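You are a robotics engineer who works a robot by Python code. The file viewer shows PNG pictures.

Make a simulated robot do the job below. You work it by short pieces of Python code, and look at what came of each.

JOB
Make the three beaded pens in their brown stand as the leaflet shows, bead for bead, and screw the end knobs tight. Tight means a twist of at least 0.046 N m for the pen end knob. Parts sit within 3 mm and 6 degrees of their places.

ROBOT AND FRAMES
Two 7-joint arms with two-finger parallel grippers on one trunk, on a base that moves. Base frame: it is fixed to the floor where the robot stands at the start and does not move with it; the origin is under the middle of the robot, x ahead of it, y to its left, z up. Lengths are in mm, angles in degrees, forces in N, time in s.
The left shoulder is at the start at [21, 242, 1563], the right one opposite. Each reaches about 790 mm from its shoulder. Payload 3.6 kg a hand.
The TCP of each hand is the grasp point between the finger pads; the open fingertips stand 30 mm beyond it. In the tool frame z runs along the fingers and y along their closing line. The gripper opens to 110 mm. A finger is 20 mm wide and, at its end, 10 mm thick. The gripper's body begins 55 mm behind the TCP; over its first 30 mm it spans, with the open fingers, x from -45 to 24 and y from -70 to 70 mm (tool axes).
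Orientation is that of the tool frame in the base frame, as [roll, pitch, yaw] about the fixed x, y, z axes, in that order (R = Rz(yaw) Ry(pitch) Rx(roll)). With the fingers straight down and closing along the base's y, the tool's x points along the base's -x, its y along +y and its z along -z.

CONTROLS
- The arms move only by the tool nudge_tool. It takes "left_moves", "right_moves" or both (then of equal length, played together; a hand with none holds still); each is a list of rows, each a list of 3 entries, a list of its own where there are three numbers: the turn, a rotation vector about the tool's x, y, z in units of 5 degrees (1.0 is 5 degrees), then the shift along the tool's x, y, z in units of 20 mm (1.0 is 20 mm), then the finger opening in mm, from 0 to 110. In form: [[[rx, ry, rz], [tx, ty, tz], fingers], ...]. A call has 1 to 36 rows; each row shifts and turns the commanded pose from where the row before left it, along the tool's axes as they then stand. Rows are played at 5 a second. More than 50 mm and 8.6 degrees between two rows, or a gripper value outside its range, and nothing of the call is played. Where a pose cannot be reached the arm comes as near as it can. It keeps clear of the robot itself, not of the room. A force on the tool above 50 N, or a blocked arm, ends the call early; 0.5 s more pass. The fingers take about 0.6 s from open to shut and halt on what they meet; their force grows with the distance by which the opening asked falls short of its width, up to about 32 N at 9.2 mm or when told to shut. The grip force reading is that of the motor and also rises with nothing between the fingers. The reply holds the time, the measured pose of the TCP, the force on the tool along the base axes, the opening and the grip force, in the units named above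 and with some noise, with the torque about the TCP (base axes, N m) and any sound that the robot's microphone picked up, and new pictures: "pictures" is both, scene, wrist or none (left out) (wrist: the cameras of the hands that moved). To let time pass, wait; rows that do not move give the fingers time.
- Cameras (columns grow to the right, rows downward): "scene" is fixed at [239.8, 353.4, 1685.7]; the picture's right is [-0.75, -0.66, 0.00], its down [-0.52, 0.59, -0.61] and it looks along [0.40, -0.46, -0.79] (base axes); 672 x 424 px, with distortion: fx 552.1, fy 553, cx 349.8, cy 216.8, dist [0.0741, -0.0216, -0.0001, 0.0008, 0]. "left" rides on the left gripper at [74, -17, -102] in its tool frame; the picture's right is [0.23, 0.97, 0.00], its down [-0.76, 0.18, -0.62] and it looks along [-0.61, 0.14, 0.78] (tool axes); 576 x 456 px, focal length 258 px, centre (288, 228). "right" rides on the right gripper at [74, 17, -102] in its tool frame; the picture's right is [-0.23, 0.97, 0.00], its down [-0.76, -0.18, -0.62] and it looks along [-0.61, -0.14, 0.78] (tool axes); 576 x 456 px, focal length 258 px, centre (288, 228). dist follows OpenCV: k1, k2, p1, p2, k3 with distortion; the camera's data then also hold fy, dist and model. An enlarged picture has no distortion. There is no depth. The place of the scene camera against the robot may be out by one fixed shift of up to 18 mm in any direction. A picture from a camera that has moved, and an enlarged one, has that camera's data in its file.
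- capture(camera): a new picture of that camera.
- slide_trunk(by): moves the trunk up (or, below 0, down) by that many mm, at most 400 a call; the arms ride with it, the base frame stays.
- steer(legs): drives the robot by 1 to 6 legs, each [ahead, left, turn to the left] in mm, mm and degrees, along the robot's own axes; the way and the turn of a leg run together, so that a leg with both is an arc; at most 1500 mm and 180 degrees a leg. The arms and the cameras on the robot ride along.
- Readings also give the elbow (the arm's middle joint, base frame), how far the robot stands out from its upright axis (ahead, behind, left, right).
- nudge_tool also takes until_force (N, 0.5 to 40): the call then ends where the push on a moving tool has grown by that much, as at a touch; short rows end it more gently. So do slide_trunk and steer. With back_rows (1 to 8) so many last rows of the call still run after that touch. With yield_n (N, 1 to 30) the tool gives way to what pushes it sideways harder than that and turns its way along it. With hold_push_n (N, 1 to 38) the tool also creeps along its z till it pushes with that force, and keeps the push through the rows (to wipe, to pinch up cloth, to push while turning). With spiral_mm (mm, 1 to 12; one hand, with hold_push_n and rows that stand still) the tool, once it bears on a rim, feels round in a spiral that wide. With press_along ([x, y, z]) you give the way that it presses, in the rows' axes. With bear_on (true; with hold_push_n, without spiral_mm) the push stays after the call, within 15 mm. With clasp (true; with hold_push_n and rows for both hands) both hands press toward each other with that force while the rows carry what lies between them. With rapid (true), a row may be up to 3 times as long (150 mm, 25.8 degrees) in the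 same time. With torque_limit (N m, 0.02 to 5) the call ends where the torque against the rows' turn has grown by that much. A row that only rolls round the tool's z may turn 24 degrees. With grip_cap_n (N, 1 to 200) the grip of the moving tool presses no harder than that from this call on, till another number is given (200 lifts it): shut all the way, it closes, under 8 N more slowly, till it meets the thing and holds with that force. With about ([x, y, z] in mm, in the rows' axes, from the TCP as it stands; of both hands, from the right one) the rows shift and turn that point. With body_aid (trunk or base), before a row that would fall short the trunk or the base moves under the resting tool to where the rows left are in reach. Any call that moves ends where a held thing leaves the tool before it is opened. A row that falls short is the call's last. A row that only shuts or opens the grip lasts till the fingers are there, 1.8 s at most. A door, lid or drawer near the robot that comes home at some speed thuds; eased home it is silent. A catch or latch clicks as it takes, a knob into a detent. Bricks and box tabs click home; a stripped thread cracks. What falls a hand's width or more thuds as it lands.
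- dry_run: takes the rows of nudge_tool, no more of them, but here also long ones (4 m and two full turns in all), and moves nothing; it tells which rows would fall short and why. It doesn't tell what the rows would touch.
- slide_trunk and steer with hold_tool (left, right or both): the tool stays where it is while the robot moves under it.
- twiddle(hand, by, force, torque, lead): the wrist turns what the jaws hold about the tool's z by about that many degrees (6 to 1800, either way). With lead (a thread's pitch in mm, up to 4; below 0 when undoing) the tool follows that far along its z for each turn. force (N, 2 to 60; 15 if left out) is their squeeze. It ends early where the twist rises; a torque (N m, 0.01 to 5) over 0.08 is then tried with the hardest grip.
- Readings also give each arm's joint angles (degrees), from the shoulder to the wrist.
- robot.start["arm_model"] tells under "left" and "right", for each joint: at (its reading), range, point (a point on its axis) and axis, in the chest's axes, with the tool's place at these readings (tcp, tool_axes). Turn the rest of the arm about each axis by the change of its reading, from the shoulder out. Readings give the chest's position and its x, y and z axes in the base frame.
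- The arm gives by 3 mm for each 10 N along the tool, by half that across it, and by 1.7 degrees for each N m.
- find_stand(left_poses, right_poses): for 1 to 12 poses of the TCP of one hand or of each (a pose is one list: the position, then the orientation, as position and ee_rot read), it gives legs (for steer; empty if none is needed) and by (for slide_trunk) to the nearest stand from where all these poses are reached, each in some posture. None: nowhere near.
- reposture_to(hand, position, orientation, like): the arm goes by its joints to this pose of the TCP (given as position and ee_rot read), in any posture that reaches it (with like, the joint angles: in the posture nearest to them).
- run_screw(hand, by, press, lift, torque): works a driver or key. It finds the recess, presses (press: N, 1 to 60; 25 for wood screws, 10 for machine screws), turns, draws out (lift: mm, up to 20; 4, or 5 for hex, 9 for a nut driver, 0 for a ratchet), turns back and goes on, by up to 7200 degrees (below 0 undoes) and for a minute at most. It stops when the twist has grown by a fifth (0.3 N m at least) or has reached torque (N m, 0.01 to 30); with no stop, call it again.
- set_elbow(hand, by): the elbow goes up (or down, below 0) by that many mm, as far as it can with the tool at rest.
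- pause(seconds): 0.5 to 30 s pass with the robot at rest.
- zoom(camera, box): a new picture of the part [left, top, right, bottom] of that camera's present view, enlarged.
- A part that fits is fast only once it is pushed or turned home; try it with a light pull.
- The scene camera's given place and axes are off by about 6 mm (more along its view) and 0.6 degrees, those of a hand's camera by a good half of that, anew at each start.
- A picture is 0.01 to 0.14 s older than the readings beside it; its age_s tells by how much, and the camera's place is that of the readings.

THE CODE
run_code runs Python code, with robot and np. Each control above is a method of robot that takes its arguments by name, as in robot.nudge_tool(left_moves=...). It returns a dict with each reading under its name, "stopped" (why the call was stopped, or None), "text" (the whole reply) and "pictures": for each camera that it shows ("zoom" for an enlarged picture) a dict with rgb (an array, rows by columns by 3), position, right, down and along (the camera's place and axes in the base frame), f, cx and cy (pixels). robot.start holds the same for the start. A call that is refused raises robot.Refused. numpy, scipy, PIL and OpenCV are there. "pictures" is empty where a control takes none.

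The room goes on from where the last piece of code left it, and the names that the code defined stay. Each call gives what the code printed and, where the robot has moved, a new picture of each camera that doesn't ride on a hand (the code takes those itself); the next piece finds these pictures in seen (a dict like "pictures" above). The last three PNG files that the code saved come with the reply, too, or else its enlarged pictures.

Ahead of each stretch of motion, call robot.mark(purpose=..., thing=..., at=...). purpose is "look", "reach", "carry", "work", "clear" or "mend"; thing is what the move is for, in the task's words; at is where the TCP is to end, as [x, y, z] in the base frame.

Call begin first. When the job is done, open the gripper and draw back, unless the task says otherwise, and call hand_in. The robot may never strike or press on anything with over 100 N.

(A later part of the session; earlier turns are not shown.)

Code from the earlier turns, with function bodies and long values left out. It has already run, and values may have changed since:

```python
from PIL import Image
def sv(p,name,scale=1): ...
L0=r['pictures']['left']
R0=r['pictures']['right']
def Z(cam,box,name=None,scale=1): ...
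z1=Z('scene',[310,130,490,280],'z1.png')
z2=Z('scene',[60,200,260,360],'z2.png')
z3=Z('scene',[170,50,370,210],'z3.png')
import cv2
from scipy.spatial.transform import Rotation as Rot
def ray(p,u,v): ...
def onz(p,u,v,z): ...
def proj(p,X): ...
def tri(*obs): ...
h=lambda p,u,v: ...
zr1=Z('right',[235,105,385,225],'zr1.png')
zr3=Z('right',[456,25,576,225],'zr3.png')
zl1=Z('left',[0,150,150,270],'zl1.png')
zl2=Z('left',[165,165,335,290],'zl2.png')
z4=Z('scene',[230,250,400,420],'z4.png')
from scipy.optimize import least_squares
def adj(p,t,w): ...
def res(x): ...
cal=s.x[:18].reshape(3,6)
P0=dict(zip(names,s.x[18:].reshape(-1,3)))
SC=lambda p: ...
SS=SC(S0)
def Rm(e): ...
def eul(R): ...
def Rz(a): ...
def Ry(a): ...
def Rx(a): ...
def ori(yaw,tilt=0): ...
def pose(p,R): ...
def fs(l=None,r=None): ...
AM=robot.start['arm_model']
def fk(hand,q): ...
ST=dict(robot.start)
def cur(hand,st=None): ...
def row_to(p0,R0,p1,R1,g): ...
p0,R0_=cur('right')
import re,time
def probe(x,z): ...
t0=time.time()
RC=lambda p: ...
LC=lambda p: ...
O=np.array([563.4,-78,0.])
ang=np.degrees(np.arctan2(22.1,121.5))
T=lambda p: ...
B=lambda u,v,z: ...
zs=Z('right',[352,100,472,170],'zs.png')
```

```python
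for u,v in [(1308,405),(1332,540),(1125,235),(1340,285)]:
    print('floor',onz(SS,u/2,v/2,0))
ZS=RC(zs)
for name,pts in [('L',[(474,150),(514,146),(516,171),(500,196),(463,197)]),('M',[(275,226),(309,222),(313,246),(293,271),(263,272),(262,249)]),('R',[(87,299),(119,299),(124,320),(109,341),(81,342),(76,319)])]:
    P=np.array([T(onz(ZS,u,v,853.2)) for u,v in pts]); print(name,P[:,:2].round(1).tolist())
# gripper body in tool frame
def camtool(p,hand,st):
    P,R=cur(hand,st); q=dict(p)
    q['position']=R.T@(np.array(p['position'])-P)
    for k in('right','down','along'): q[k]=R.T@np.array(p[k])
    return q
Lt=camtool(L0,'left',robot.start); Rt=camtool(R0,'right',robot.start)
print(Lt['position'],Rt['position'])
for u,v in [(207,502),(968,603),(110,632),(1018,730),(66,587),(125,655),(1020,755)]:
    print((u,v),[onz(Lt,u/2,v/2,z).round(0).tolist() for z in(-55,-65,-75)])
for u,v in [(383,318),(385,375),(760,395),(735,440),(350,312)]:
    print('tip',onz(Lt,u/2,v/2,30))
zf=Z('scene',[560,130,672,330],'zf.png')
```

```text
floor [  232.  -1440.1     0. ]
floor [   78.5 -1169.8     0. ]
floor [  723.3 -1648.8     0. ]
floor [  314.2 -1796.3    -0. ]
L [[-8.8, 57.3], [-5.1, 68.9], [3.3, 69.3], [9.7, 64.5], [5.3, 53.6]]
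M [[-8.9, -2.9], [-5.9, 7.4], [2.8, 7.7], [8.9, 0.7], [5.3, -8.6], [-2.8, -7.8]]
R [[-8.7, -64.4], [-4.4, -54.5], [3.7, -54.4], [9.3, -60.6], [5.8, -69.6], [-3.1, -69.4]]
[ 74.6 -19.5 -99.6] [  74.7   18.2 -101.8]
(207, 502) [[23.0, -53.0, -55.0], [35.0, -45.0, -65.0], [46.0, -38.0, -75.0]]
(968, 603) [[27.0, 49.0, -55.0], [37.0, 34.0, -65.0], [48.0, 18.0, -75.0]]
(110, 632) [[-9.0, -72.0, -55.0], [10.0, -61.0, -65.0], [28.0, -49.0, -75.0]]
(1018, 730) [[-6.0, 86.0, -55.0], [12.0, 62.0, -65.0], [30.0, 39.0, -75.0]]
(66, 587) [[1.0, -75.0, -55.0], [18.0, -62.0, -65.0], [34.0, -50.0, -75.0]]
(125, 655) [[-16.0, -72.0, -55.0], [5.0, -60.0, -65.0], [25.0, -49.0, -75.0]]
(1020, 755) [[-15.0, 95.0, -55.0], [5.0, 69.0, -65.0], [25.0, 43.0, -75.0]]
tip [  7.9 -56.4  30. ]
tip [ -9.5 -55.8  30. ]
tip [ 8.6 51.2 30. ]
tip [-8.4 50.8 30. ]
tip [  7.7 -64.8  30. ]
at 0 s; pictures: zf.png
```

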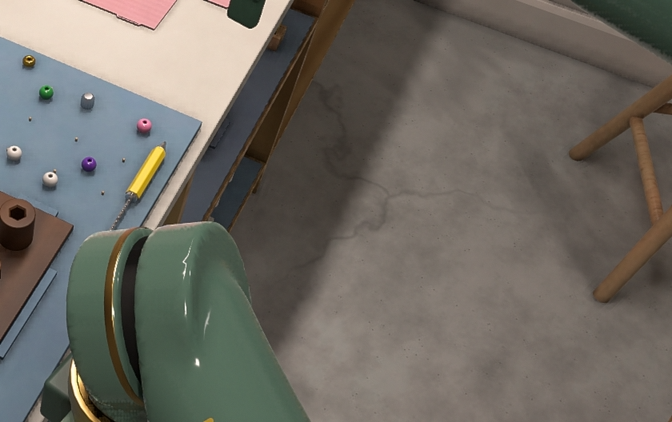

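```python
from scipy.spatial.transform import Slerp
G={'left':110.,'right':110.}
LOG=[]
def upd(r):
    for k,v in r.items():
        if k not in('pictures','text'): ST[k]=v
    LOG.append({k:v for k,v in r.items() if k!='pictures'})
    return r
def show(hand=None):
    for hd in ([hand] if hand else ['left','right']):
        p,R=cur(hd)
        print(hd,'T',T(p),'z',np.round(Rz(-ang)@R[:,2],3).tolist(),'x',np.round(Rz(-ang)@R[:,0],3).tolist(),'gap',ST[hd+'_finger_gap'],'gf',ST[hd+'_grip_force'],'F',ST[hd+'_force'],'M',ST[hd+'_wrist_torque'],'\n   q',ST[hd+'_joint angles'],'elbow T',T(ST[hd+'_elbow']))
    print('   stopped:',ST.get('stopped'),'| clock',ST['clock'])
def oT(yaw,tilt=0,flip=0):
    return ori(yaw+ang,tilt)@Rz(flip)
def path(p0,R0,g0,wps,smooth=True):
    # wps: (p,R,g,v)  v = mm per row
    ps=[np.array(p0,float)];Rs=[R0];gs=[g0];ts=[0.]
    for w in wps:
        p,R,g=w[:3]; v=w[3] if len(w)>3 else 45.
        p=ps[-1] if p is None else np.array(p,float); R=Rs[-1] if R is None else R; g=gs[-1] if g is None else g
        a=np.degrees(Rot.from_matrix(Rs[-1].T@R).magnitude())
        ts.append(ts[-1]+max(np.linalg.norm(p-ps[-1])/v,a/8.0,1e-3 if abs(g-gs[-1])<.1 else 1.)); ps.append(p);Rs.append(R);gs.append(g)
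    n=int(np.ceil(ts[-1]-1e-6)); n=max(n,1); t=np.linspace(0,ts[-1],n+1)
    ps=np.array(ps); P=np.stack([np.interp(t,ts,ps[:,i]) for i in range(3)],1); Gs=np.interp(t,ts,gs)
    Q=Slerp(ts,Rot.from_matrix(Rs))(np.clip(t,0,ts[-1]))
    if smooth and n>=2:
        idx=[0,0]+list(range(n+1))+[n,n]
        P2=[];Q2=[];G2=[]
        for i in range(1,len(idx)-1):
            j=idx[i-1:i+2]; w=np.array([.25,.5,.25])
            P2.append(w@P[j]);Q2.append(Q[j].mean(weights=w).as_matrix());G2.append(Gs[idx[i]])
        return np.array(P2),Q2,np.array(G2)
    return P,list(Q.as_matrix()),Gs
def rows_of(P,Q,Gs):
    return [row_to(P[i],Q[i],P[i+1],Q[i+1],Gs[i+1]) for i in range(len(P)-1)]
def mk(hand,wps,smooth=True,start=None):
    p,R=start or cur(hand)
    return rows_of(*path(p,R,G[hand],wps,smooth))
def dry(hand,wps):
    rows=mk(hand,wps)
    if len(rows)>36: 
        p,R=cur(hand); P,Q,Gs=path(p,R,G[hand],wps); ix=np.unique(np.linspace(0,len(P)-1,36).round().astype(int)); rows=rows_of(P[ix],[Q[i] for i in ix],Gs[ix])
    return len(rows),robot.dry_run(**{hand+'_moves':rows})['text']
def play(hand,rows,**kw):
    for i in range(0,len(rows),36):
        r=upd(robot.nudge_tool(**{hand+'_moves':rows[i:i+36]},**kw)); G[hand]=rows[i:i+36][-1][2]
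        if r['stopped']: print('STOP',r['stopped']); break
    return r
def go(hand,wps,smooth=True,hold=0,**kw):
    rows=mk(hand,wps,smooth); rows+= [[[0,0,0],[0,0,0],rows[-1][2]]]*hold
    return play(hand,rows,**kw)
def mark(purpose,thing,at): robot.mark(purpose=purpose,thing=thing,at=[round(float(a),1) for a in at])
def leg_to(u,v,hrel):
    x,y,hd=ST['robot x, y, heading']; tgt=B(u,v,0)[:2]; th=hrel+ang-hd
    d=Rz(-hd)[:2,:2]@(tgt-[x,y]); a=np.radians(th)
    k=1 if abs(a)<1e-6 else (a/2)/np.sin(a/2)
    w=k*Rz(-th/2)[:2,:2]@d
    return [float(w[0]),float(w[1]),float(th)]
# inverse kinematics for planning
def chest_of(u,v,hrel,dz=0):
    b=max(0,0.4*(-dz-200)); R=Rz(hrel+ang)
    return B(u,v,1564+dz)+R[:,0]*b, R@Ry(np.degrees(np.arcsin(b/420)))
def chest_now(): return np.array(ST['chest position'],float),np.array(ST['chest axes'],float).T
def ik(hand,p,R,ch,q0,elbow=None,we=0.02):
    pc=ch[1].T@(np.array(p)-ch[0]); Rc=ch[1].T@R; rg=np.array(AM[hand]['range']); q0=np.clip(q0,rg[:,0]+1e-3,rg[:,1]-1e-3)
    def f(q):
        a,b,pts=fk(hand,q)
        r=[a-pc,Rot.from_matrix(b@Rc.T).as_rotvec()*200,(q-q0)*0.02]
        if elbow is not None: r.append(we*(ch[1]@pts[3]+ch[0]-elbow))
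        return np.concatenate(r)
    s=least_squares(f,q0,bounds=(rg[:,0],rg[:,1]),max_nfev=60)
    a,b,pts=fk(hand,s.x)
    return s.x,np.linalg.norm(s.fun[:6]),np.array([T(ch[1]@x+ch[0]) for x in pts])
ch=chest_of(-395,-260,55)
q=np.array(ST['right_joint angles'])
pb,Rb=cur('right'); ps=B(-395,-260,0)+Rz(55+ang)@pb; Rs=Rz(55+ang)@Rb; print(T(ps))
P,Q,Gs=path(ps,Rs,110,[(B(310,-60,1290),oT(0,10,180)@Rz(0.1),40)])
for i in range(0,len(P),3):
    q,e,pts=ik('right',P[i],Q[i],ch,q); print(T(P[i]),Q[i][:,0].round(2).tolist(),q,round(e,1),pts[3])
print(leg_to(-395,-260,55))
```

```text
[  69.   -38.5 1161.6]
[  69.   -38.5 1161.6] [-0.42, -0.91, 0.0] [ 24.2 -11.3  15.4  86.1 111.9 136.  114. ] 0.0 [-142.3 -227.6 1295.4]
[  99.1  -41.2 1177.6] [-0.16, -0.99, 0.02] [ 27.4  -5.1  12.2  83.2 113.3 140.7  97.3] 0.0 [-106.5 -232.2 1301. ]
[ 144.3  -45.2 1201.7] [0.24, -0.97, 0.05] [ 32.4   3.7   7.3  78.1 118.4 143.5  74.5] 0.0 [ -56.9 -239.7 1317. ]
[ 189.5  -49.2 1225.8] [0.61, -0.79, 0.09] [ 37.7  10.6   3.6  72.4 125.4 141.5  53.5] 0.0 [ -16.7 -244.2 1339.6]
[ 234.7  -53.3 1249.9] [0.87, -0.48, 0.13] [ 43.4  15.9   1.2  65.6 132.9 136.   32.9] 0.0 [  15.2 -245.7 1366.6]
[ 279.9  -57.3 1273.9] [0.98, -0.1, 0.16] [ 50.1  20.   -0.4  56.8 140.4 128.2  11.9] 0.0 [  41.4 -244.1 1398.8]
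[ 310.  -60. 1290.] [0.97, 0.17, 0.17] [ 55.7  22.1  -1.   48.7 145.2 121.6  -2.4] 0.0 [  56.7 -240.6 1425.6]
[-32.2002631027425, -487.7274448393687, 65.60899623188712]
at 0 s; pictures: none, as the robot has not moved
```

```python
mark('look','leaflet',B(69,-38,1161))
r=upd(robot.steer(legs=[leg_to(-395,-260,55)])); print(r['text'])
print({k:v for k,v in r['pictures']['scene'].items() if k!='rgb'})
show()
print(dry('right',[(B(310,-60,1290),oT(0,10,180),110,40)]))
```

```text
clock: 4.6
left_position: [273.5, -62.7, 1055.0]
left_ee_rot: [179.9, 0.0, -114.0]
left_force: [0.3, -0.1, 0.0]
left_wrist_torque: [-0.02, 0.04, 0.01]
left_finger_gap: 110.0
left_grip_force: 0.0
left_joint angles: [5.4, 0.0, -26.8, 89.1, 40.6, -115.1, 65.1]
left_elbow: [47.6, -244.9, 1253.7]
right_position: [640.1, -102.5, 1162.4]
right_ee_rot: [179.9, 0.0, -114.0]
right_force: [-0.4, 0.0, -0.1]
right_wrist_torque: [-0.01, 0.0, -0.02]
right_finger_gap: 110.1
right_grip_force: 0.0
right_joint angles: [23.1, -6.9, 9.7, 86.7, 116.4, 138.8, 117.2]
right_elbow: [487.5, -342.5, 1291.0]
trunk travel left (down, up): [-677.0, 86.0]
robot x, y, heading: [221.9, -407.7, 66.0]
stands out: [505.0, 280.0, 302.0, 323.0]
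chest position: [230.0, -407.3, 1563.4]
chest axes: [[0.4071, 0.9134, -0.002], [-0.9134, 0.4071, 0.001], [0.0017, 0.0014, 1.0]]
cut short: leg 1
{'position': array([ 239.8,  353.4, 1685.7]), 'right': array([-0.8, -0.7,  0. ]), 'down': array([-0.5,  0.6, -0.6]), 'along': array([ 0.4, -0.5, -0.8]), 'f': 552.1, 'cx': 349.8, 'cy': 216.8, 'fy': 553.0, 'dist': array([ 0.1, -0. , -0. ,  0. ,  0. ]), 'model': 'radial', 'age_s': 0.04}
left T [-282.5   66.9 1055. ] z [-0.001, 0.001, -1.0] x [-0.564, -0.826, 0.0] gap 110.0 gf 0.0 F [0.3, -0.1, 0.0] M [-0.02, 0.04, 0.01] 
   q [5.4, 0.0, -26.8, 89.1, 40.6, -115.1, 65.1] elbow T [-537.3  -71.9 1253.7]
right T [  71.1  -37.8 1162.4] z [-0.001, 0.001, -1.0] x [-0.564, -0.826, 0.0] gap 110.1 gf 0.0 F [-0.4, 0.0, -0.1] M [-0.01, 0.0, -0.02] 
   q [23.1, -6.9, 9.7, 86.7, 116.4, 138.8, 117.2] elbow T [-122.  -246.6 1291. ]
   stopped: None | clock 4.6
(18, 'every row is in reach')
at 5 s; pictures: scene
```

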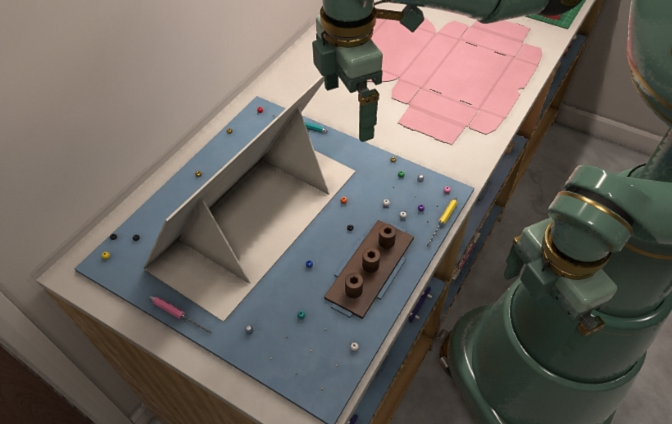

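```python
zb=Z('scene',[400,280,640,424],'zb.png')
def cap(cam,name=None,scale=2):
    r=robot.capture(camera=cam); p=r['pictures'][cam]
    if name: sv(p,name,scale)
    return p
R1=cap('right','r1.png'); L1=cap('left','l1.png'); ST1=dict(ST)
```

```text
at 5 s; pictures: zb.png, r1.png, l1.png
```

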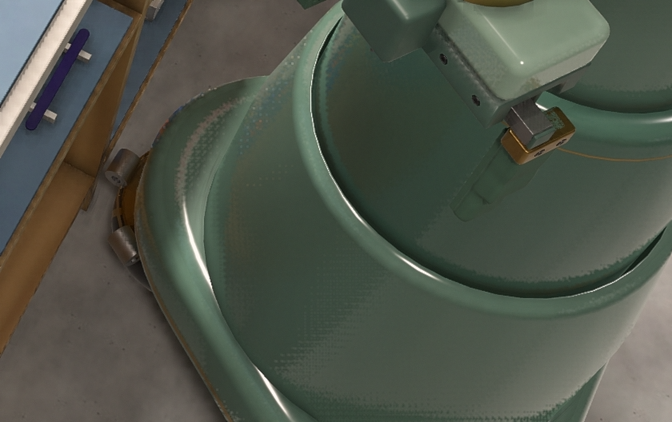

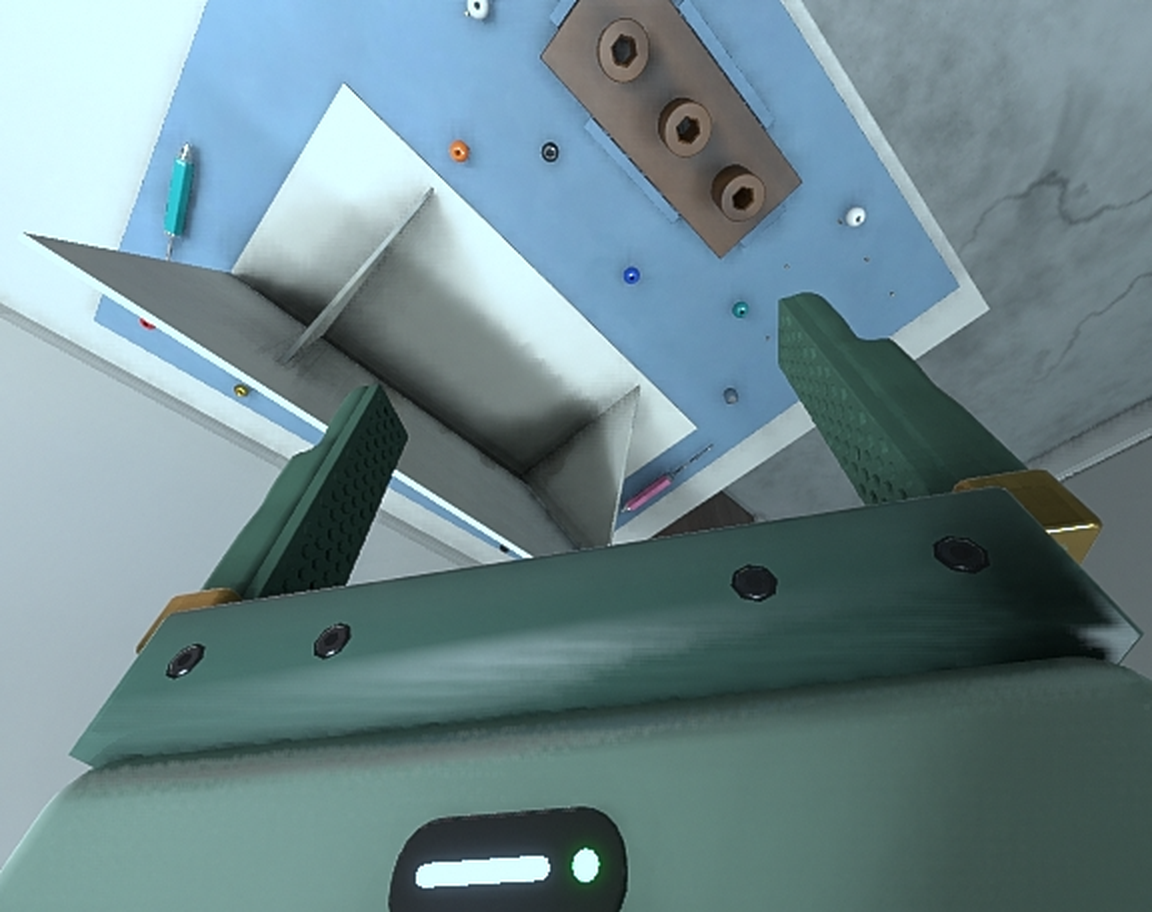

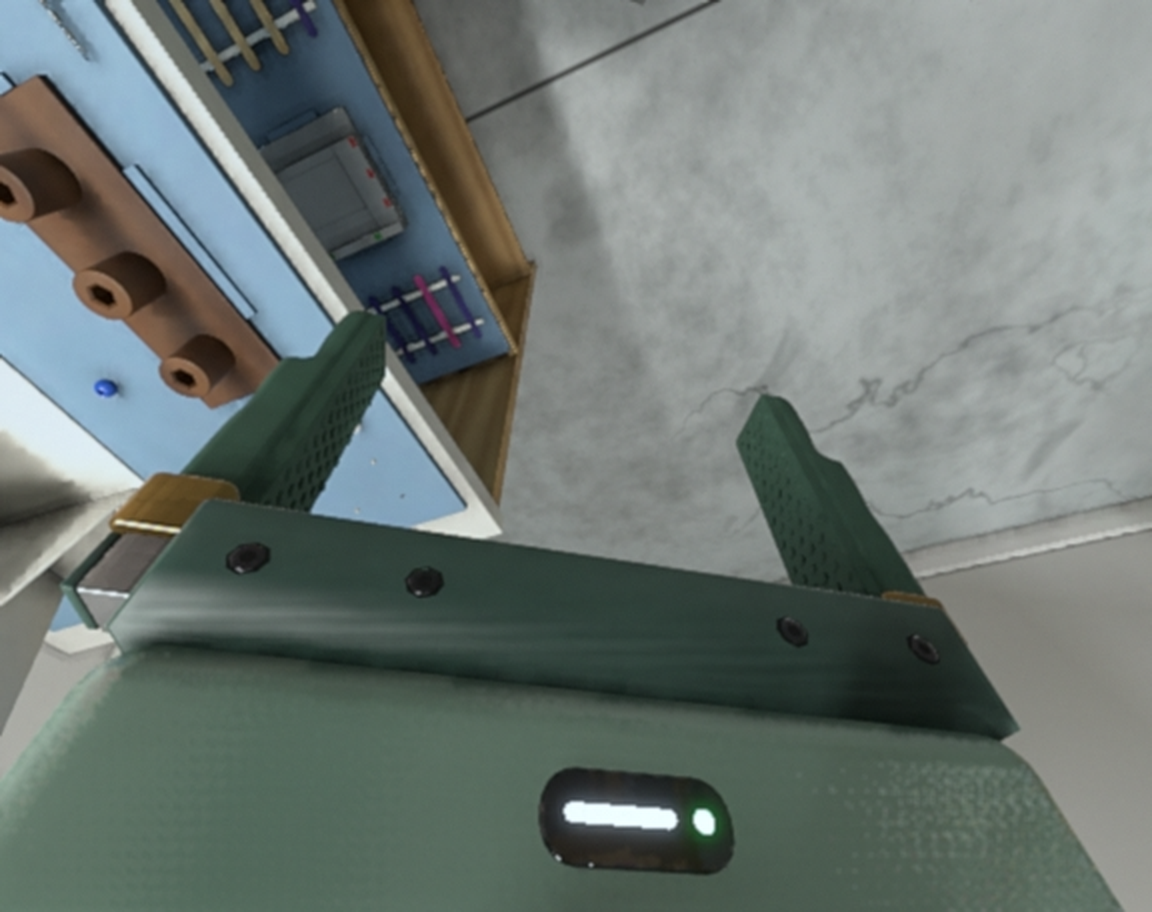

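```python
zr4=Z('right',[285,5,400,115],'zr4.png')
zr5=Z('right',[200,0,340,160])
zr6=Z('right',[0,60,140,210],'zr6.png')
zr7=Z('right',[300,90,460,265])
mark('look','leaflet',B(310,-60,1290))
r=go('right',[(B(310,-60,1290),oT(0,10,180),110,40)]); show('right')
R2=cap('right','r2.png')
```

```text
right T [ 309.8  -59.  1292.8] z [0.17, 0.002, -0.985] x [0.985, 0.002, 0.17] gap 110.1 gf 0.0 F [-0.2, 1.2, 0.5] M [-0.02, 0.02, -0.01] 
   q [54.4, 22.5, -0.8, 51.7, 144.0, 124.5, -3.4] elbow T [  61.7 -245.  1416.1]
   stopped: None | clock 8.7
at 9 s; pictures: scene, zr4.png, zr6.png, r2.png
```

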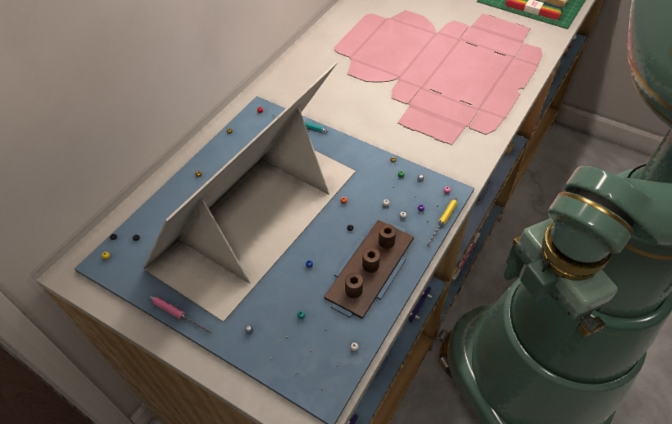

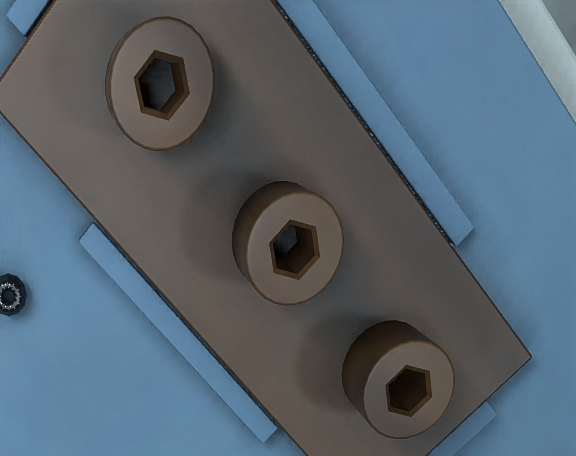

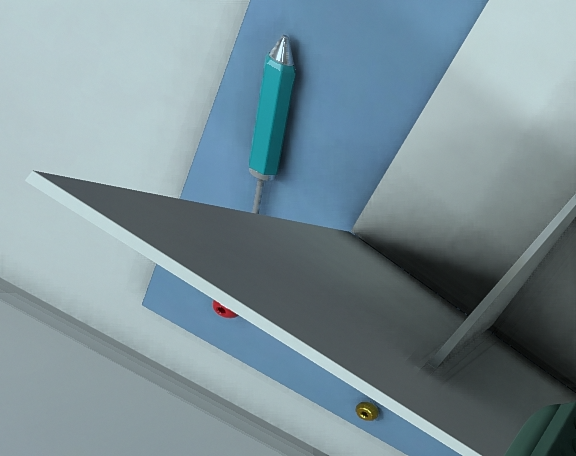

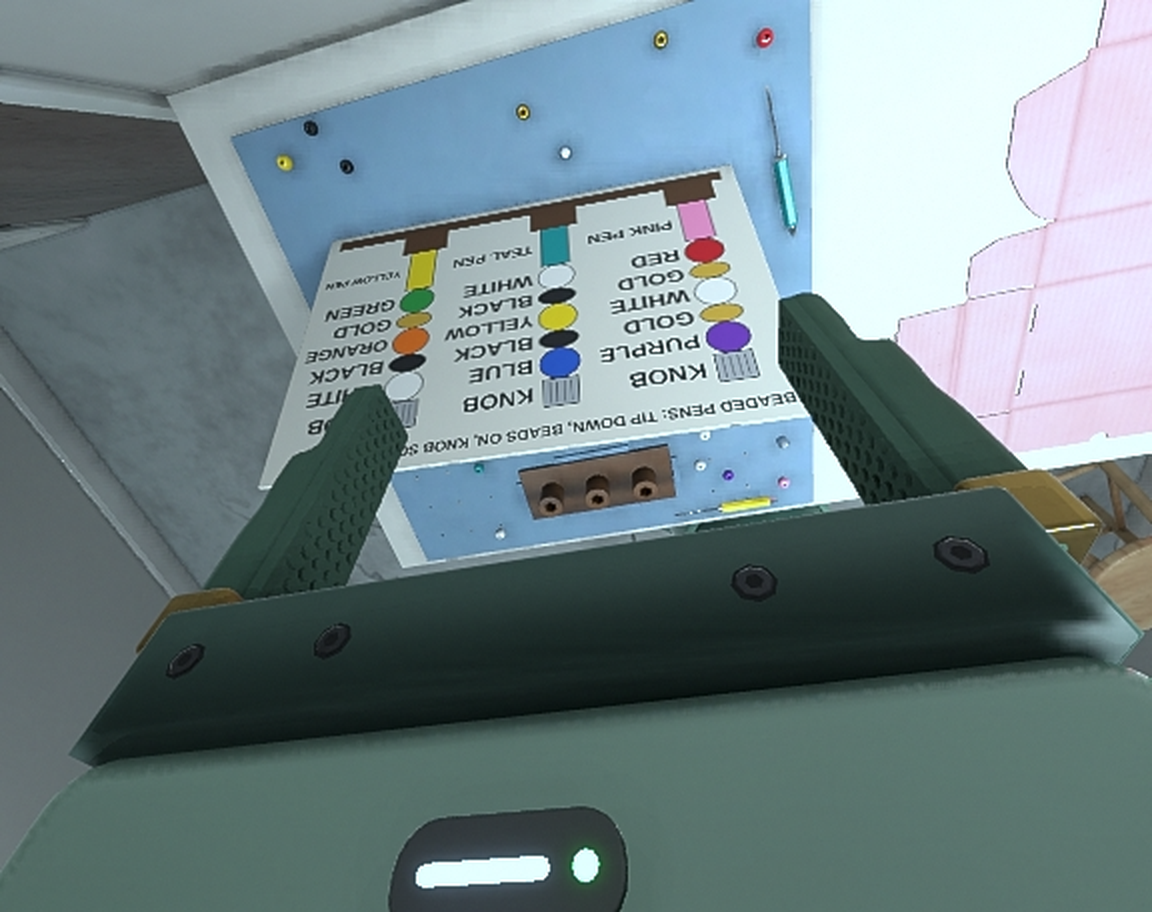

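```python
zq=Z('right',[125,70,415,260]); Image.fromarray(zq['rgb'][::-1,::-1]).resize((1152,912),Image.LANCZOS).save('leaf.png')
zr8=Z('right',[250,0,420,130],'zr8.png')
zr9=Z('right',[105,30,225,130],'zr9.png')
ST2=dict(ST)
```

```text
at 9 s; pictures: leaf.png, zr8.png, zr9.png
```

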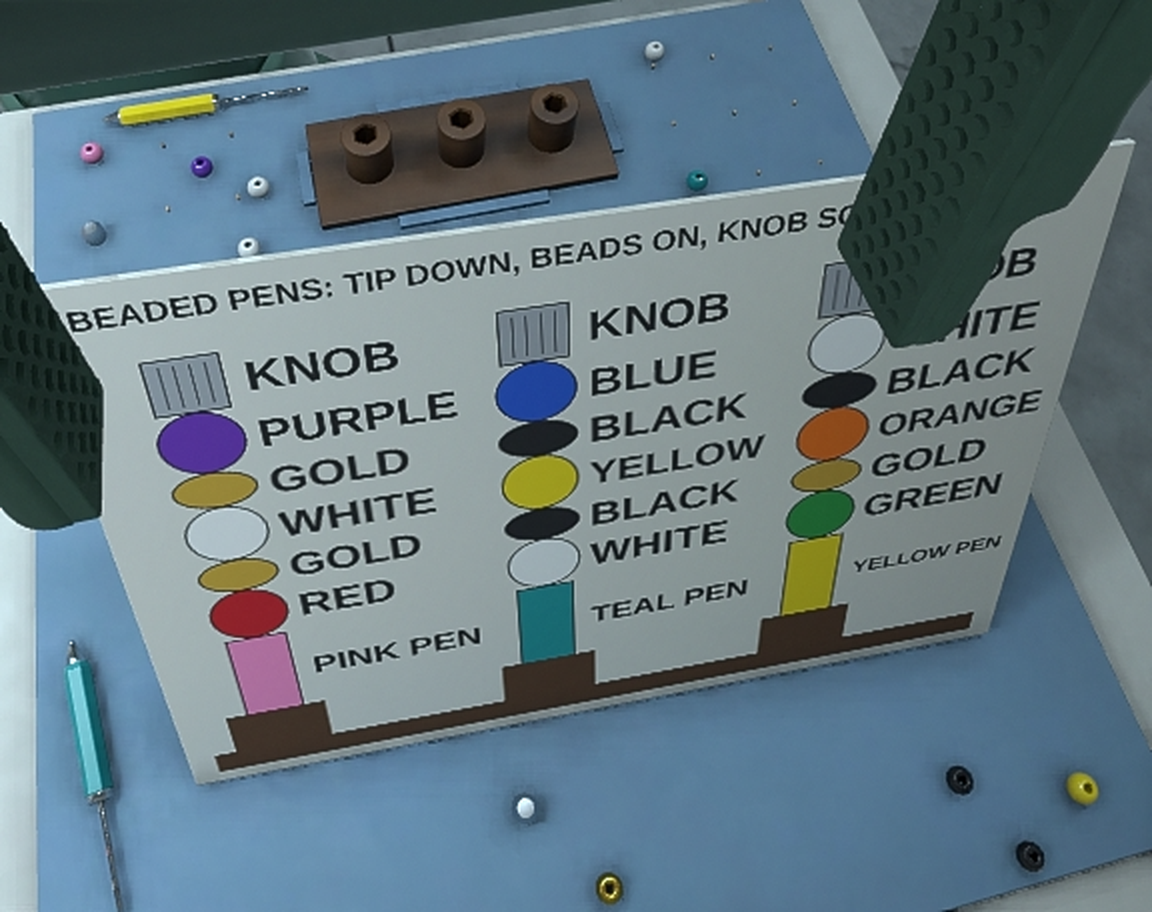

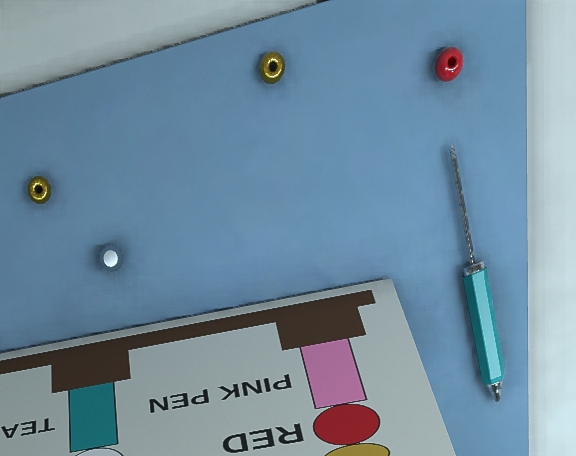

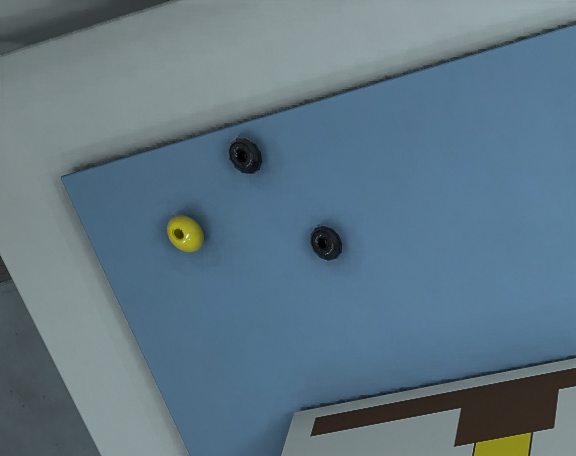

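```python
np.set_printoptions(precision=2,suppress=True,linewidth=170)
for p,hd,st in [(R0,'right',robot.start),(zr1,'right',robot.start),(R1,'right',ST1),(zr4,'right',ST1),(zr6,'right',ST1),(R2,'right',ST2),(zq,'right',ST2),(zr8,'right',ST2),(L0,'left',robot.start),(zl1,'left',robot.start),(L1,'left',ST1)]:
    c=camtool(p,hd,st); print(hd,c['position'],np.round(c['right'],4).tolist(),np.round(c['along'],4).tolist())
for u,v in [(925,432),(1090,455),(1152,620),(700,430)]:
    print(T(onz(LC(L0),u/2,v/2,0)))
for u,v in [(915,572),(1150,497)]:
    print(T(onz(LC(L1),u/2,v/2,0)))
zf1=Z('right',[140,180,236,256],'zf1.png'); zf2=Z('right',[370,135,466,211],'zf2.png')
sv(zr7,'zr7.png')
```

```text
right [  74.68   18.2  -101.77] [-0.2271, 0.9738, 0.0004] [-0.6089, -0.1423, 0.7804]
right [  74.68   18.2  -101.77] [-0.2271, 0.9738, 0.0004] [-0.6089, -0.1423, 0.7804]
right [ 73.32  17.34 -99.97] [-0.2279, 0.9737, 0.0012] [-0.6082, -0.1433, 0.7808]
right [ 73.32  17.34 -99.97] [-0.2279, 0.9737, 0.0012] [-0.6082, -0.1433, 0.7808]
right [ 73.32  17.34 -99.97] [-0.2279, 0.9737, 0.0012] [-0.6082, -0.1433, 0.7808]
right [  74.26   18.04 -100.76] [-0.2268, 0.9739, -0.0028] [-0.6053, -0.1386, 0.7838]
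right [  74.26   18.04 -100.76] [-0.2268, 0.9739, -0.0028] [-0.6053, -0.1386, 0.7838]
right [  74.26   18.04 -100.76] [-0.2268, 0.9739, -0.0028] [-0.6053, -0.1386, 0.7838]
left [ 74.6 -19.5 -99.6] [0.227, 0.9739, 0.0003] [-0.6066, 0.1411, 0.7824]
left [ 74.6 -19.5 -99.6] [0.227, 0.9739, 0.0003] [-0.6066, 0.1411, 0.7824]
left [  72.85  -20.11 -101.14] [0.226, 0.9741, 0.0002] [-0.6065, 0.1405, 0.7825]
[ 525.37 1215.42    0.  ]
[ 583.53 1726.7     0.  ]
[1361.81 2507.5     0.  ]
[547.21 591.03   0.  ]
[-884.73 1772.95    0.  ]
[-1548.78  1648.2      0.  ]
at 9 s; pictures: zf1.png, zf2.png, zr7.png
```

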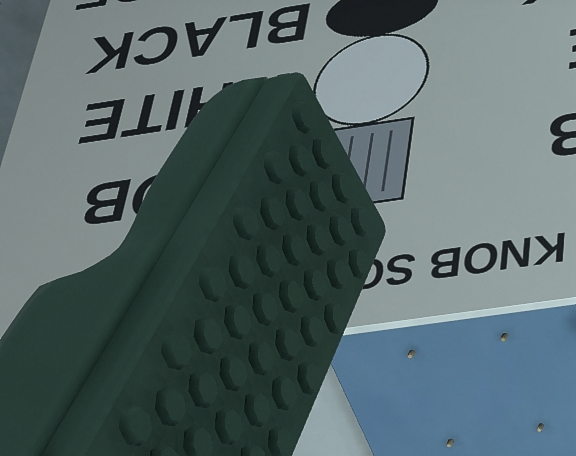

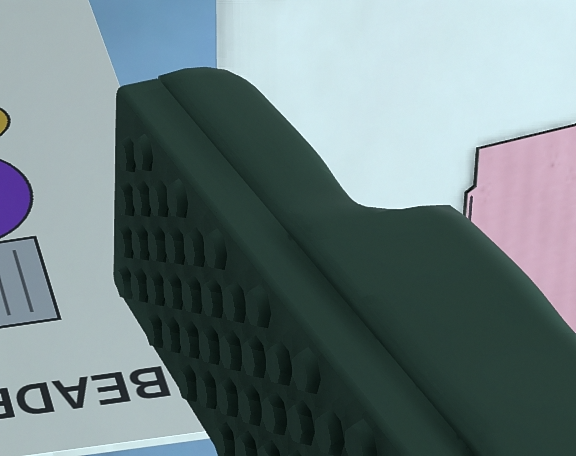

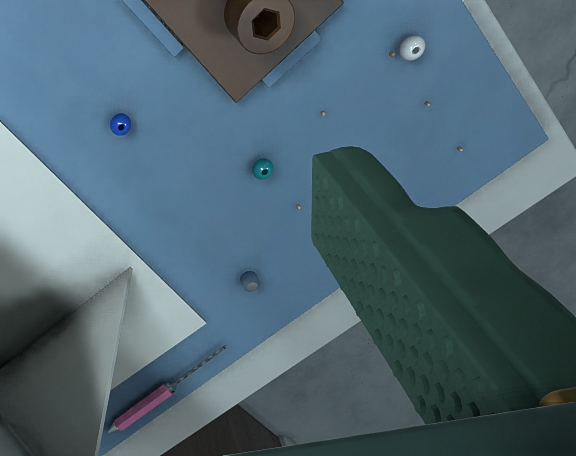

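```python
for i in range(4):
    r=upd(robot.pause(seconds=0.5)); c=robot.capture(camera='right'); p=c['pictures']['right']
    print(r['right_position'],r['right_ee_rot'],r['right_joint angles'],r['right_force'],r['chest position'],'|',p['position'],np.round(p['along'],4).tolist())
print(c.keys(), R2['position'])
```

```text
[878.4, -81.1, 1292.4] [-179.9, -9.8, 10.3] [54.2, 22.5, -0.8, 52.0, 144.0, 124.7, -3.3] [0.5, -1.0, 0.3] [227.7, -406.7, 1561.9] | [ 935.3  -89.  1403.7] [-0.4795, 0.0573, -0.8757]
[878.4, -81.1, 1292.3] [-179.9, -9.8, 10.3] [54.2, 22.6, -0.8, 52.0, 144.0, 124.7, -3.3] [-1.5, 1.0, -0.4] [227.7, -406.6, 1561.9] | [ 935.3  -89.  1403.6] [-0.4795, 0.0574, -0.8757]
[878.4, -81.1, 1292.4] [-179.9, -9.8, 10.3] [54.2, 22.6, -0.8, 52.0, 144.0, 124.7, -3.3] [-0.5, 0.3, -0.2] [227.7, -406.6, 1561.9] | [ 935.3  -89.  1403.7] [-0.4795, 0.0574, -0.8757]
[878.4, -81.1, 1292.4] [-179.9, -9.8, 10.3] [54.2, 22.5, -0.8, 52.0, 144.0, 124.7, -3.3] [-0.4, 0.1, -1.2] [227.7, -406.6, 1561.9] | [ 935.3  -89.  1403.6] [-0.4795, 0.0574, -0.8757]
dict_keys(['stopped', 'text', 'taken', 'pictures']) [ 937.2  -88.4 1404.7]
at 11 s; pictures: scene
```

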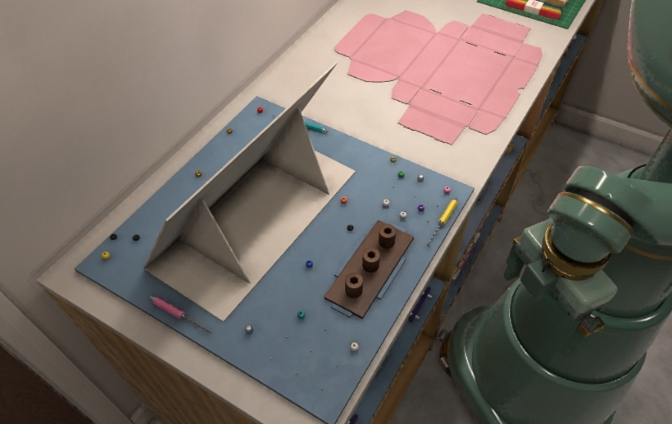

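```python
from scipy import ndimage as ndi
from PIL import ImageDraw
SIZE={'scene':(672,424),'left':(576,456),'right':(576,456)}
CAL={'scene':np.array(cal[0]),'right':np.zeros(6),'left':np.zeros(6)}
def fix(p,cam,c=None):
    c=CAL[cam] if c is None else c
    if cam=='scene': return adj(p,c[:3],c[3:])
    M=np.array([p['right'],p['down'],p['along']]).T   # errors in the camera's own axes
    return adj(p,M@c[:3],M@c[3:])
def zat(cam,X,k=6,full=None):
    full=full or robot.capture(camera=cam)['pictures'][cam]
    W,H=SIZE[cam]; u,v=proj(fix(full,cam),X); w,hh=W/k,H/k
    if not(0<=u<W and 0<=v<H): return None
    l=int(round(np.clip(u-w/2,0,W-w))); t=int(round(np.clip(v-hh/2,0,H-hh)))
    p=Z(cam,[l,t,l+int(w),t+int(hh)]); p['cam']=cam
    return p
def projs(p,X):
    X=np.atleast_2d(X)-p['position']; d=X@p['along']
    return np.stack([p['cx']+p['f']*(X@p['right'])/d,p['cy']+p['f']*(X@p['down'])/d],1)
def edges(p,pts,nrm,w,sig=1.0,prior=None):
    if '_lab' not in p or p.get('_sig')!=sig:
        p['_lab']=ndi.gaussian_filter(cv2.cvtColor(p['rgb'].astype(np.float32)/255,cv2.COLOR_RGB2Lab),(sig,sig,0)); p['_sig']=sig
    s=np.arange(-w,w+.01,.25); xy=pts[:,None,:]+s[None,:,None]*nrm[:,None,:]
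    val=np.stack([ndi.map_coordinates(p['_lab'][...,c],[xy[...,1],xy[...,0]],order=1,mode='nearest') for c in range(3)],-1)
    g=np.linalg.norm(np.gradient(val,axis=1)*[1,1.5,1.5],axis=-1); g=ndi.gaussian_filter1d(g,2,axis=1)
    i=(g*np.exp(-.5*(s/(prior or w))**2)).argmax(1)
    return pts+s[i][:,None]*nrm,g[np.arange(len(i)),i]
def sph_contour(p,X,r,n=72):
    d=X-p['position']; L=np.linalg.norm(d); d=d/L; a=np.cross(d,[0.01,0.02,1]);a/=np.linalg.norm(a); b=np.cross(d,a)
    t=np.linspace(0,2*np.pi,n,endpoint=False); rr=r/np.sqrt(1-(r/L)**2)
    return projs(p,X+rr*(np.cos(t)[:,None]*a+np.sin(t)[:,None]*b))
def normals(c):
    t=np.roll(c,-1,0)-np.roll(c,1,0); t/=np.linalg.norm(t,axis=1)[:,None]; return np.stack([t[:,1],-t[:,0]],1)
def coarse(p,c,win):
    lab=ndi.gaussian_filter(cv2.cvtColor(p['rgb'].astype(np.float32)/255,cv2.COLOR_RGB2Lab),(1.5,1.5,0))*[1,1.5,1.5]
    gy,gx=np.gradient(lab,axis=(0,1)); n=normals(c); H,W=lab.shape[:2]
    dy,dx=np.mgrid[-win:win+1,-win:win+1]; sc=np.zeros(dx.shape)
    for (x,y),(a,b) in zip(c,n):
        xi=np.clip(int(round(x))+dx,0,W-1); yi=np.clip(int(round(y))+dy,0,H-1)
        sc+=np.sqrt(np.linalg.norm(gx[yi,xi]*a+gy[yi,xi]*b,axis=-1))
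    i=np.unravel_index(sc.argmax(),sc.shape); return np.array([dx[i],dy[i]],float)
def fit_sph(p,X,r,win=25,free_r=True):
    q=fix(p,p['cam']); X=np.array(X,float); L=np.linalg.norm(X-q['position'])
    uv=proj(q,X)+coarse(p,sph_contour(q,X,r),win); x=np.r_[uv,r if free_r else 0]
    def con(x): o,d=ray(q,x[0],x[1]); return sph_contour(q,o+d*L,x[2] if free_r else r)
    for w in(4,2.5,2):
        c=con(x); n=normals(c); e,g=edges(p,c,n,w); wt=np.clip(g/np.median(g),0,1)
        s=least_squares(lambda x:((con(x)-e)*n).sum(1)*wt,x,loss='cauchy',f_scale=0.5); x=s.x
    return x,con(x),np.median(np.abs(s.fun))
def tile(p,cs,half=60,S=2,label='',ctr=None):
    ctr=np.mean(cs[0],0) if ctr is None else ctr; l,t=int(ctr[0]-half),int(ctr[1]-half)
    im=Image.fromarray(p['rgb']).crop((l,t,l+2*half,t+2*half)).resize((2*half*S,2*half*S),Image.BICUBIC); d=ImageDraw.Draw(im)
    for c,col in zip(cs,['red','lime','yellow','cyan','magenta']*4):
        for x,y in c: x=(x-l+.5)*S;y=(y-t+.5)*S; d.rectangle([x-.5,y-.5,x+.5,y+.5],fill=col)
    d.text((2,2),label,fill='white'); return im
def montage(ims,name,cols=5):
    w=max(i.width for i in ims);hh=max(i.height for i in ims); M=Image.new('RGB',(w*min(cols,len(ims)),hh*((len(ims)+cols-1)//cols)))
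    for k,i in enumerate(ims): M.paste(i,(w*(k%cols),hh*(k//cols)))
    M.save(name)
BE={k:np.array(P0[k]) for k in['green','pink','whiteA','whiteB','purple','orange','whiteC','teal']}
BE.update(blue=np.array([651,-6.1,817]),red=np.array([1022.5,-237.1,817]),yellow=np.array([945.3,224.4,817]))
OBS=[]; ims=[]
for cam,lst in [('scene',list(BE)),('right',['red','yellow','pink','purple','whiteB','whiteC','teal']),('left',['blue'])]:
    full=cap(cam)
    for k in lst:
        p=zat(cam,BE[k],full=full); x,c,e=fit_sph(p,BE[k],7,win=30); OBS.append((k,cam,'A',p,x[0],x[1])); ims.append(tile(p,[c],45,2,f'{cam} {k} r={x[2]:.2f} e={e:.2f}'))
montage(ims,'m.png',7)
print(camtool(cap('right'),'right',ST)['position'],camtool(cap('left'),'left',ST)['position'])
```

```text
[  72.7    17.77 -100.32] [  74.31  -18.78 -100.9 ]
at 11 s; pictures: m.png
```

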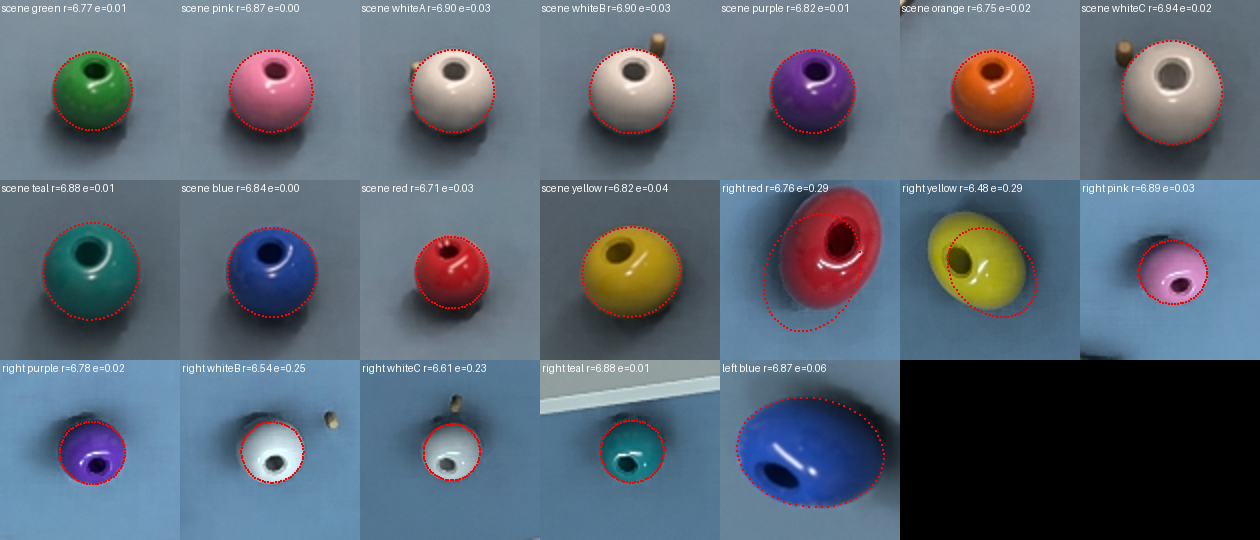

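```python
OBS=[o for o in OBS if not(o[1]=='right' and o[0] in('red','yellow'))]; ims=[]
full=cap('right')
for k in('red','yellow'):
    p=zat('right',BE[k],full=full); x,c,e=fit_sph(p,BE[k],6.85,win=60); OBS.append((k,'right','A',p,x[0],x[1])); ims.append(tile(p,[c],45,2,f'{k} r={x[2]:.2f} e={e:.2f}'))
for cam,tag,p in [('right','0',zr1),('right','0',zr3),('right','1',zr5),('right','1',zr7),('left','0',zl1),('left','0',zl2)]:
    p['cam']=cam
    for k in BE:
        u,v=proj(p,BE[k])
        if 15<u<560 and 15<v<440 and not (k=='blue' and tag=='0') and not(k=='whiteA' and cam=='left'):
            x,c,e=fit_sph(p,BE[k],6.85,win=25); ims.append(tile(p,[c],45,2,f'{cam}{tag} {k} r={x[2]:.2f} e={e:.2f}'))
            if abs(x[2]-6.85)<0.35 and e<0.25: OBS.append((k,cam,tag,p,x[0],x[1]))
montage(ims,'m.png',7)
def bundle():
    nm=sorted({o[0] for o in OBS}); X0=np.array([BE[n] for n in nm]); cams=['scene','right','left']
    tags=sorted({(o[1],o[2]) for o in OBS if o[1]!='scene'})
    def res(x):
        c=dict(zip(cams,x[:18].reshape(3,6))); e=dict(zip(tags,x[18:18+3*len(tags)].reshape(-1,3))); X=dict(zip(nm,x[18+3*len(tags):].reshape(-1,3))); r=[]
        for k,cam,tag,p,u,v in OBS:
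            q=fix(p,cam,c[cam])
            if cam!='scene': q['position']=q['position']+e[(cam,tag)]
            r+=list((proj(q,X[k])-[u,v])/0.5)
        r+=list(c['scene'][:3]/12)+list(c['scene'][3:]/0.5)
        for cm in('right','left'): r+=list(c[cm][:3]/2.2)+list(c[cm][3:]/0.3)
        for t in tags: r+=list(e[t]/0.2)
        zs=np.array([X[k][2] for k in nm]); r+=list((zs-zs.mean())/0.1)
        return np.array(r)
    s=least_squares(res,np.r_[[*CAL['scene'],*CAL['right'],*CAL['left']],np.zeros(3*len(tags)),X0.ravel()],loss='soft_l1')
    for i,cm in enumerate(cams): CAL[cm]=s.x[6*i:6*i+6]
    for n,X in zip(nm,s.x[18+3*len(tags):].reshape(-1,3)): BE[n]=X
    cov=np.linalg.pinv(s.jac.T@s.jac); sd=np.sqrt(np.diag(cov))
    print(CAL,'\nsd',sd[:18],'\nrms px',0.5*np.sqrt(np.mean(s.fun[:2*len(OBS)]**2)),'\n',dict(zip(tags,s.x[18:18+3*len(tags)].reshape(-1,3))))
    return s
s=bundle()
for k in BE: print(k,T(BE[k]))
for cam in('right','left'):
    c=camtool(fix(cap(cam),cam),cam,ST); print(cam,c['position'],np.round(c['right'],4).tolist(),np.round(c['along'],4).tolist())
```

```text
{'scene': array([-4.31,  8.75,  3.54,  0.48,  0.5 , -0.2 ]), 'right': array([-0.19, -0.68,  3.08, -0.36,  0.04, -0.05]), 'left': array([ 1.11,  0.29, -5.6 , -0.13,  0.04,  0.17])} 
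sd [1.2  1.44 2.51 0.05 0.05 0.1  0.73 1.54 2.05 0.06 0.07 0.09 1.22 1.73 2.37 0.19 0.15 0.1 ] 
rms px 0.26679789420787 
 {('left', '0'): array([-0.4 ,  0.02, -0.18]), ('left', 'A'): array([0.09, 0.22, 0.23]), ('right', '0'): array([ 0.7 , -0.01,  0.02]), ('right', '1'): array([-0.1 , -0.31, -0.04]), ('right', 'A'): array([-0.  ,  0.01,  0.01])}
green [  56.97 -229.92  814.57]
pink [ -44.   -239.9   814.56]
whiteA [  47.61 -146.41  814.57]
whiteB [   4.03 -135.96  814.61]
purple [ -18.97 -170.38  814.56]
orange [ 124.74 -108.    814.6 ]
whiteC [-53.19 153.36 814.6 ]
teal [ 56.43 149.85 814.54]
blue [101.7   54.95 814.53]
red [ 429.41 -239.18  814.57]
yellow [437.97 231.37 814.58]
right [ 71.41  17.27 -97.48] [-0.2265, 0.974, -0.0004] [-0.6087, -0.1413, 0.7808]
left [  77.74  -18.45 -105.46] [0.2251, 0.9743, -0.0043] [-0.6078, 0.1439, 0.781]
at 11 s; pictures: m.png
```

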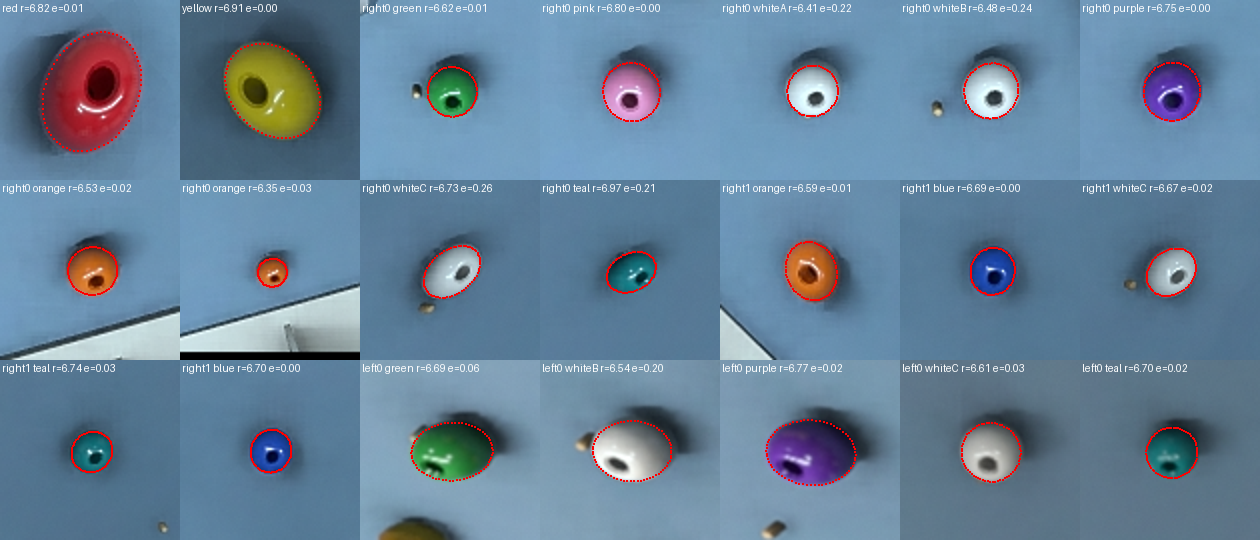

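```python
sr=dict(ST)
def intool(p,cam,st=None): return camtool(fix(p,cam),cam,st or ST)
full=cap('right')
zf1=Z('right',[140,180,236,256]); zf2=Z('right',[370,135,466,211])
for p,a,b in [(zf1,(312,92),(380,215)),(zf2,(117,100),(114,265))]:
    a=np.array(a,float);b=np.array(b,float); pts=a+np.linspace(0,1,8)[:,None]*(b-a); t=(b-a)/np.linalg.norm(b-a)
    e,g=edges(p,pts,np.tile([t[1],-t[0]],(8,1)),6); q=intool(p,'right')
    print(np.array([onz(q,u,v,30) for u,v in e])[:,:2].round(2).tolist())
q=intool(zf1,'right'); print([onz(q,u,v,30) for u,v in[(300,73),(386,231)]])
q=intool(zf2,'right'); print([onz(q,u,v,30) for u,v in[(119,87),(114,280)]])
# teal pen and leaflet
Z8=fix(zr8,'right');Z6=fix(zr6,'right');Z9=fix(zr9,'right');Z3=fix(z3,'scene');Z2=fix(z2,'scene');Z1=fix(z1,'scene');Z4=fix(z4,'scene')
for n,o in [('teal tip',[(Z8,498.5,401),(Z6,285,35),(Z3,489,213)]),('teal rod end',[(Z8,452.5,146),(Z3,343,173)]),('teal collar',[(Z8,473,263),(Z6,262,178)]),('leaf foot R',[(Z8,392,279),(Z6,352,232)]),('leaf top R',[(Z6,30,175),(Z3,514,32)]),('leaf foot L',[(Z9,295,411),(Z2,292,180)]),('gold2',[(Z8,272,67.5),(Z3,228,213),(Z6,368,411)]),('gold3',[(Z8,39,189.5),(Z3,146,327)]),('black2',[(Z9,245,155.5),(Z2,212,96)]),('black3',[(Z9,326,243),(Z2,270,99)]),('leaf top L',[(Z2,348,52),(fix(zq,'right'),575-1134/2,455-140/2)])]:
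    X,e=tri(*o); print(n,T(X),e)
print('knob3',T(onz(Z8,110.5,258,821)))
zt=zat('right',B(320,-252,815),k=3); sv(zt,'zt.png',2)
zt2=zat('scene',B(-80,-190,815),k=6); sv(zt2,'zt2.png',2)
```

```text
[[7.95, -53.71], [5.87, -53.87], [3.8, -53.88], [1.7, -53.86], [-0.44, -53.86], [-2.61, -53.87], [-4.82, -53.85], [-7.07, -53.85]]
[[8.94, 55.9], [6.79, 55.91], [4.59, 55.88], [2.34, 55.91], [0.05, 55.9], [-2.28, 55.89], [-4.67, 55.9], [-7.1, 55.88]]
[array([ 10.06, -54.13,  30.  ]), array([ -9.08, -54.09,  30.  ])]
[array([10.05, 56.17, 30.  ]), array([-8.7 , 55.97, 30.  ])]
teal tip [ 257.86 -261.21  813.31] [1.3, 1.7, 0.4]
teal rod end [ 394.66 -241.83  810.45] [0.5, 0.5]
teal collar [ 336.02 -247.87  814.83] [1.8, 1.8]
leaf foot R [ 337.79 -203.42  807.93] [2.3, 2.3]
leaf top R [ 186.81 -194.03 1071.36] [0.1, 0.1]
leaf foot L [360.17 215.64 810.99] [0.5, 0.5]
gold2 [ 449.89 -150.18  811.07] [1.2, 0.5, 1.6]
gold3 [426.16 -15.66 810.25] [0.1, 0.1]
black2 [459.95 191.47 811.27] [0.1, 0.1]
black3 [421.82 171.59 810.81] [0.3, 0.3]
leaf top L [ 209.93  224.2  1072.81] [0.3, 0.3]
knob3 [384.19 -48.05 821.  ]
at 11 s; pictures: zt.png, zt2.png
```

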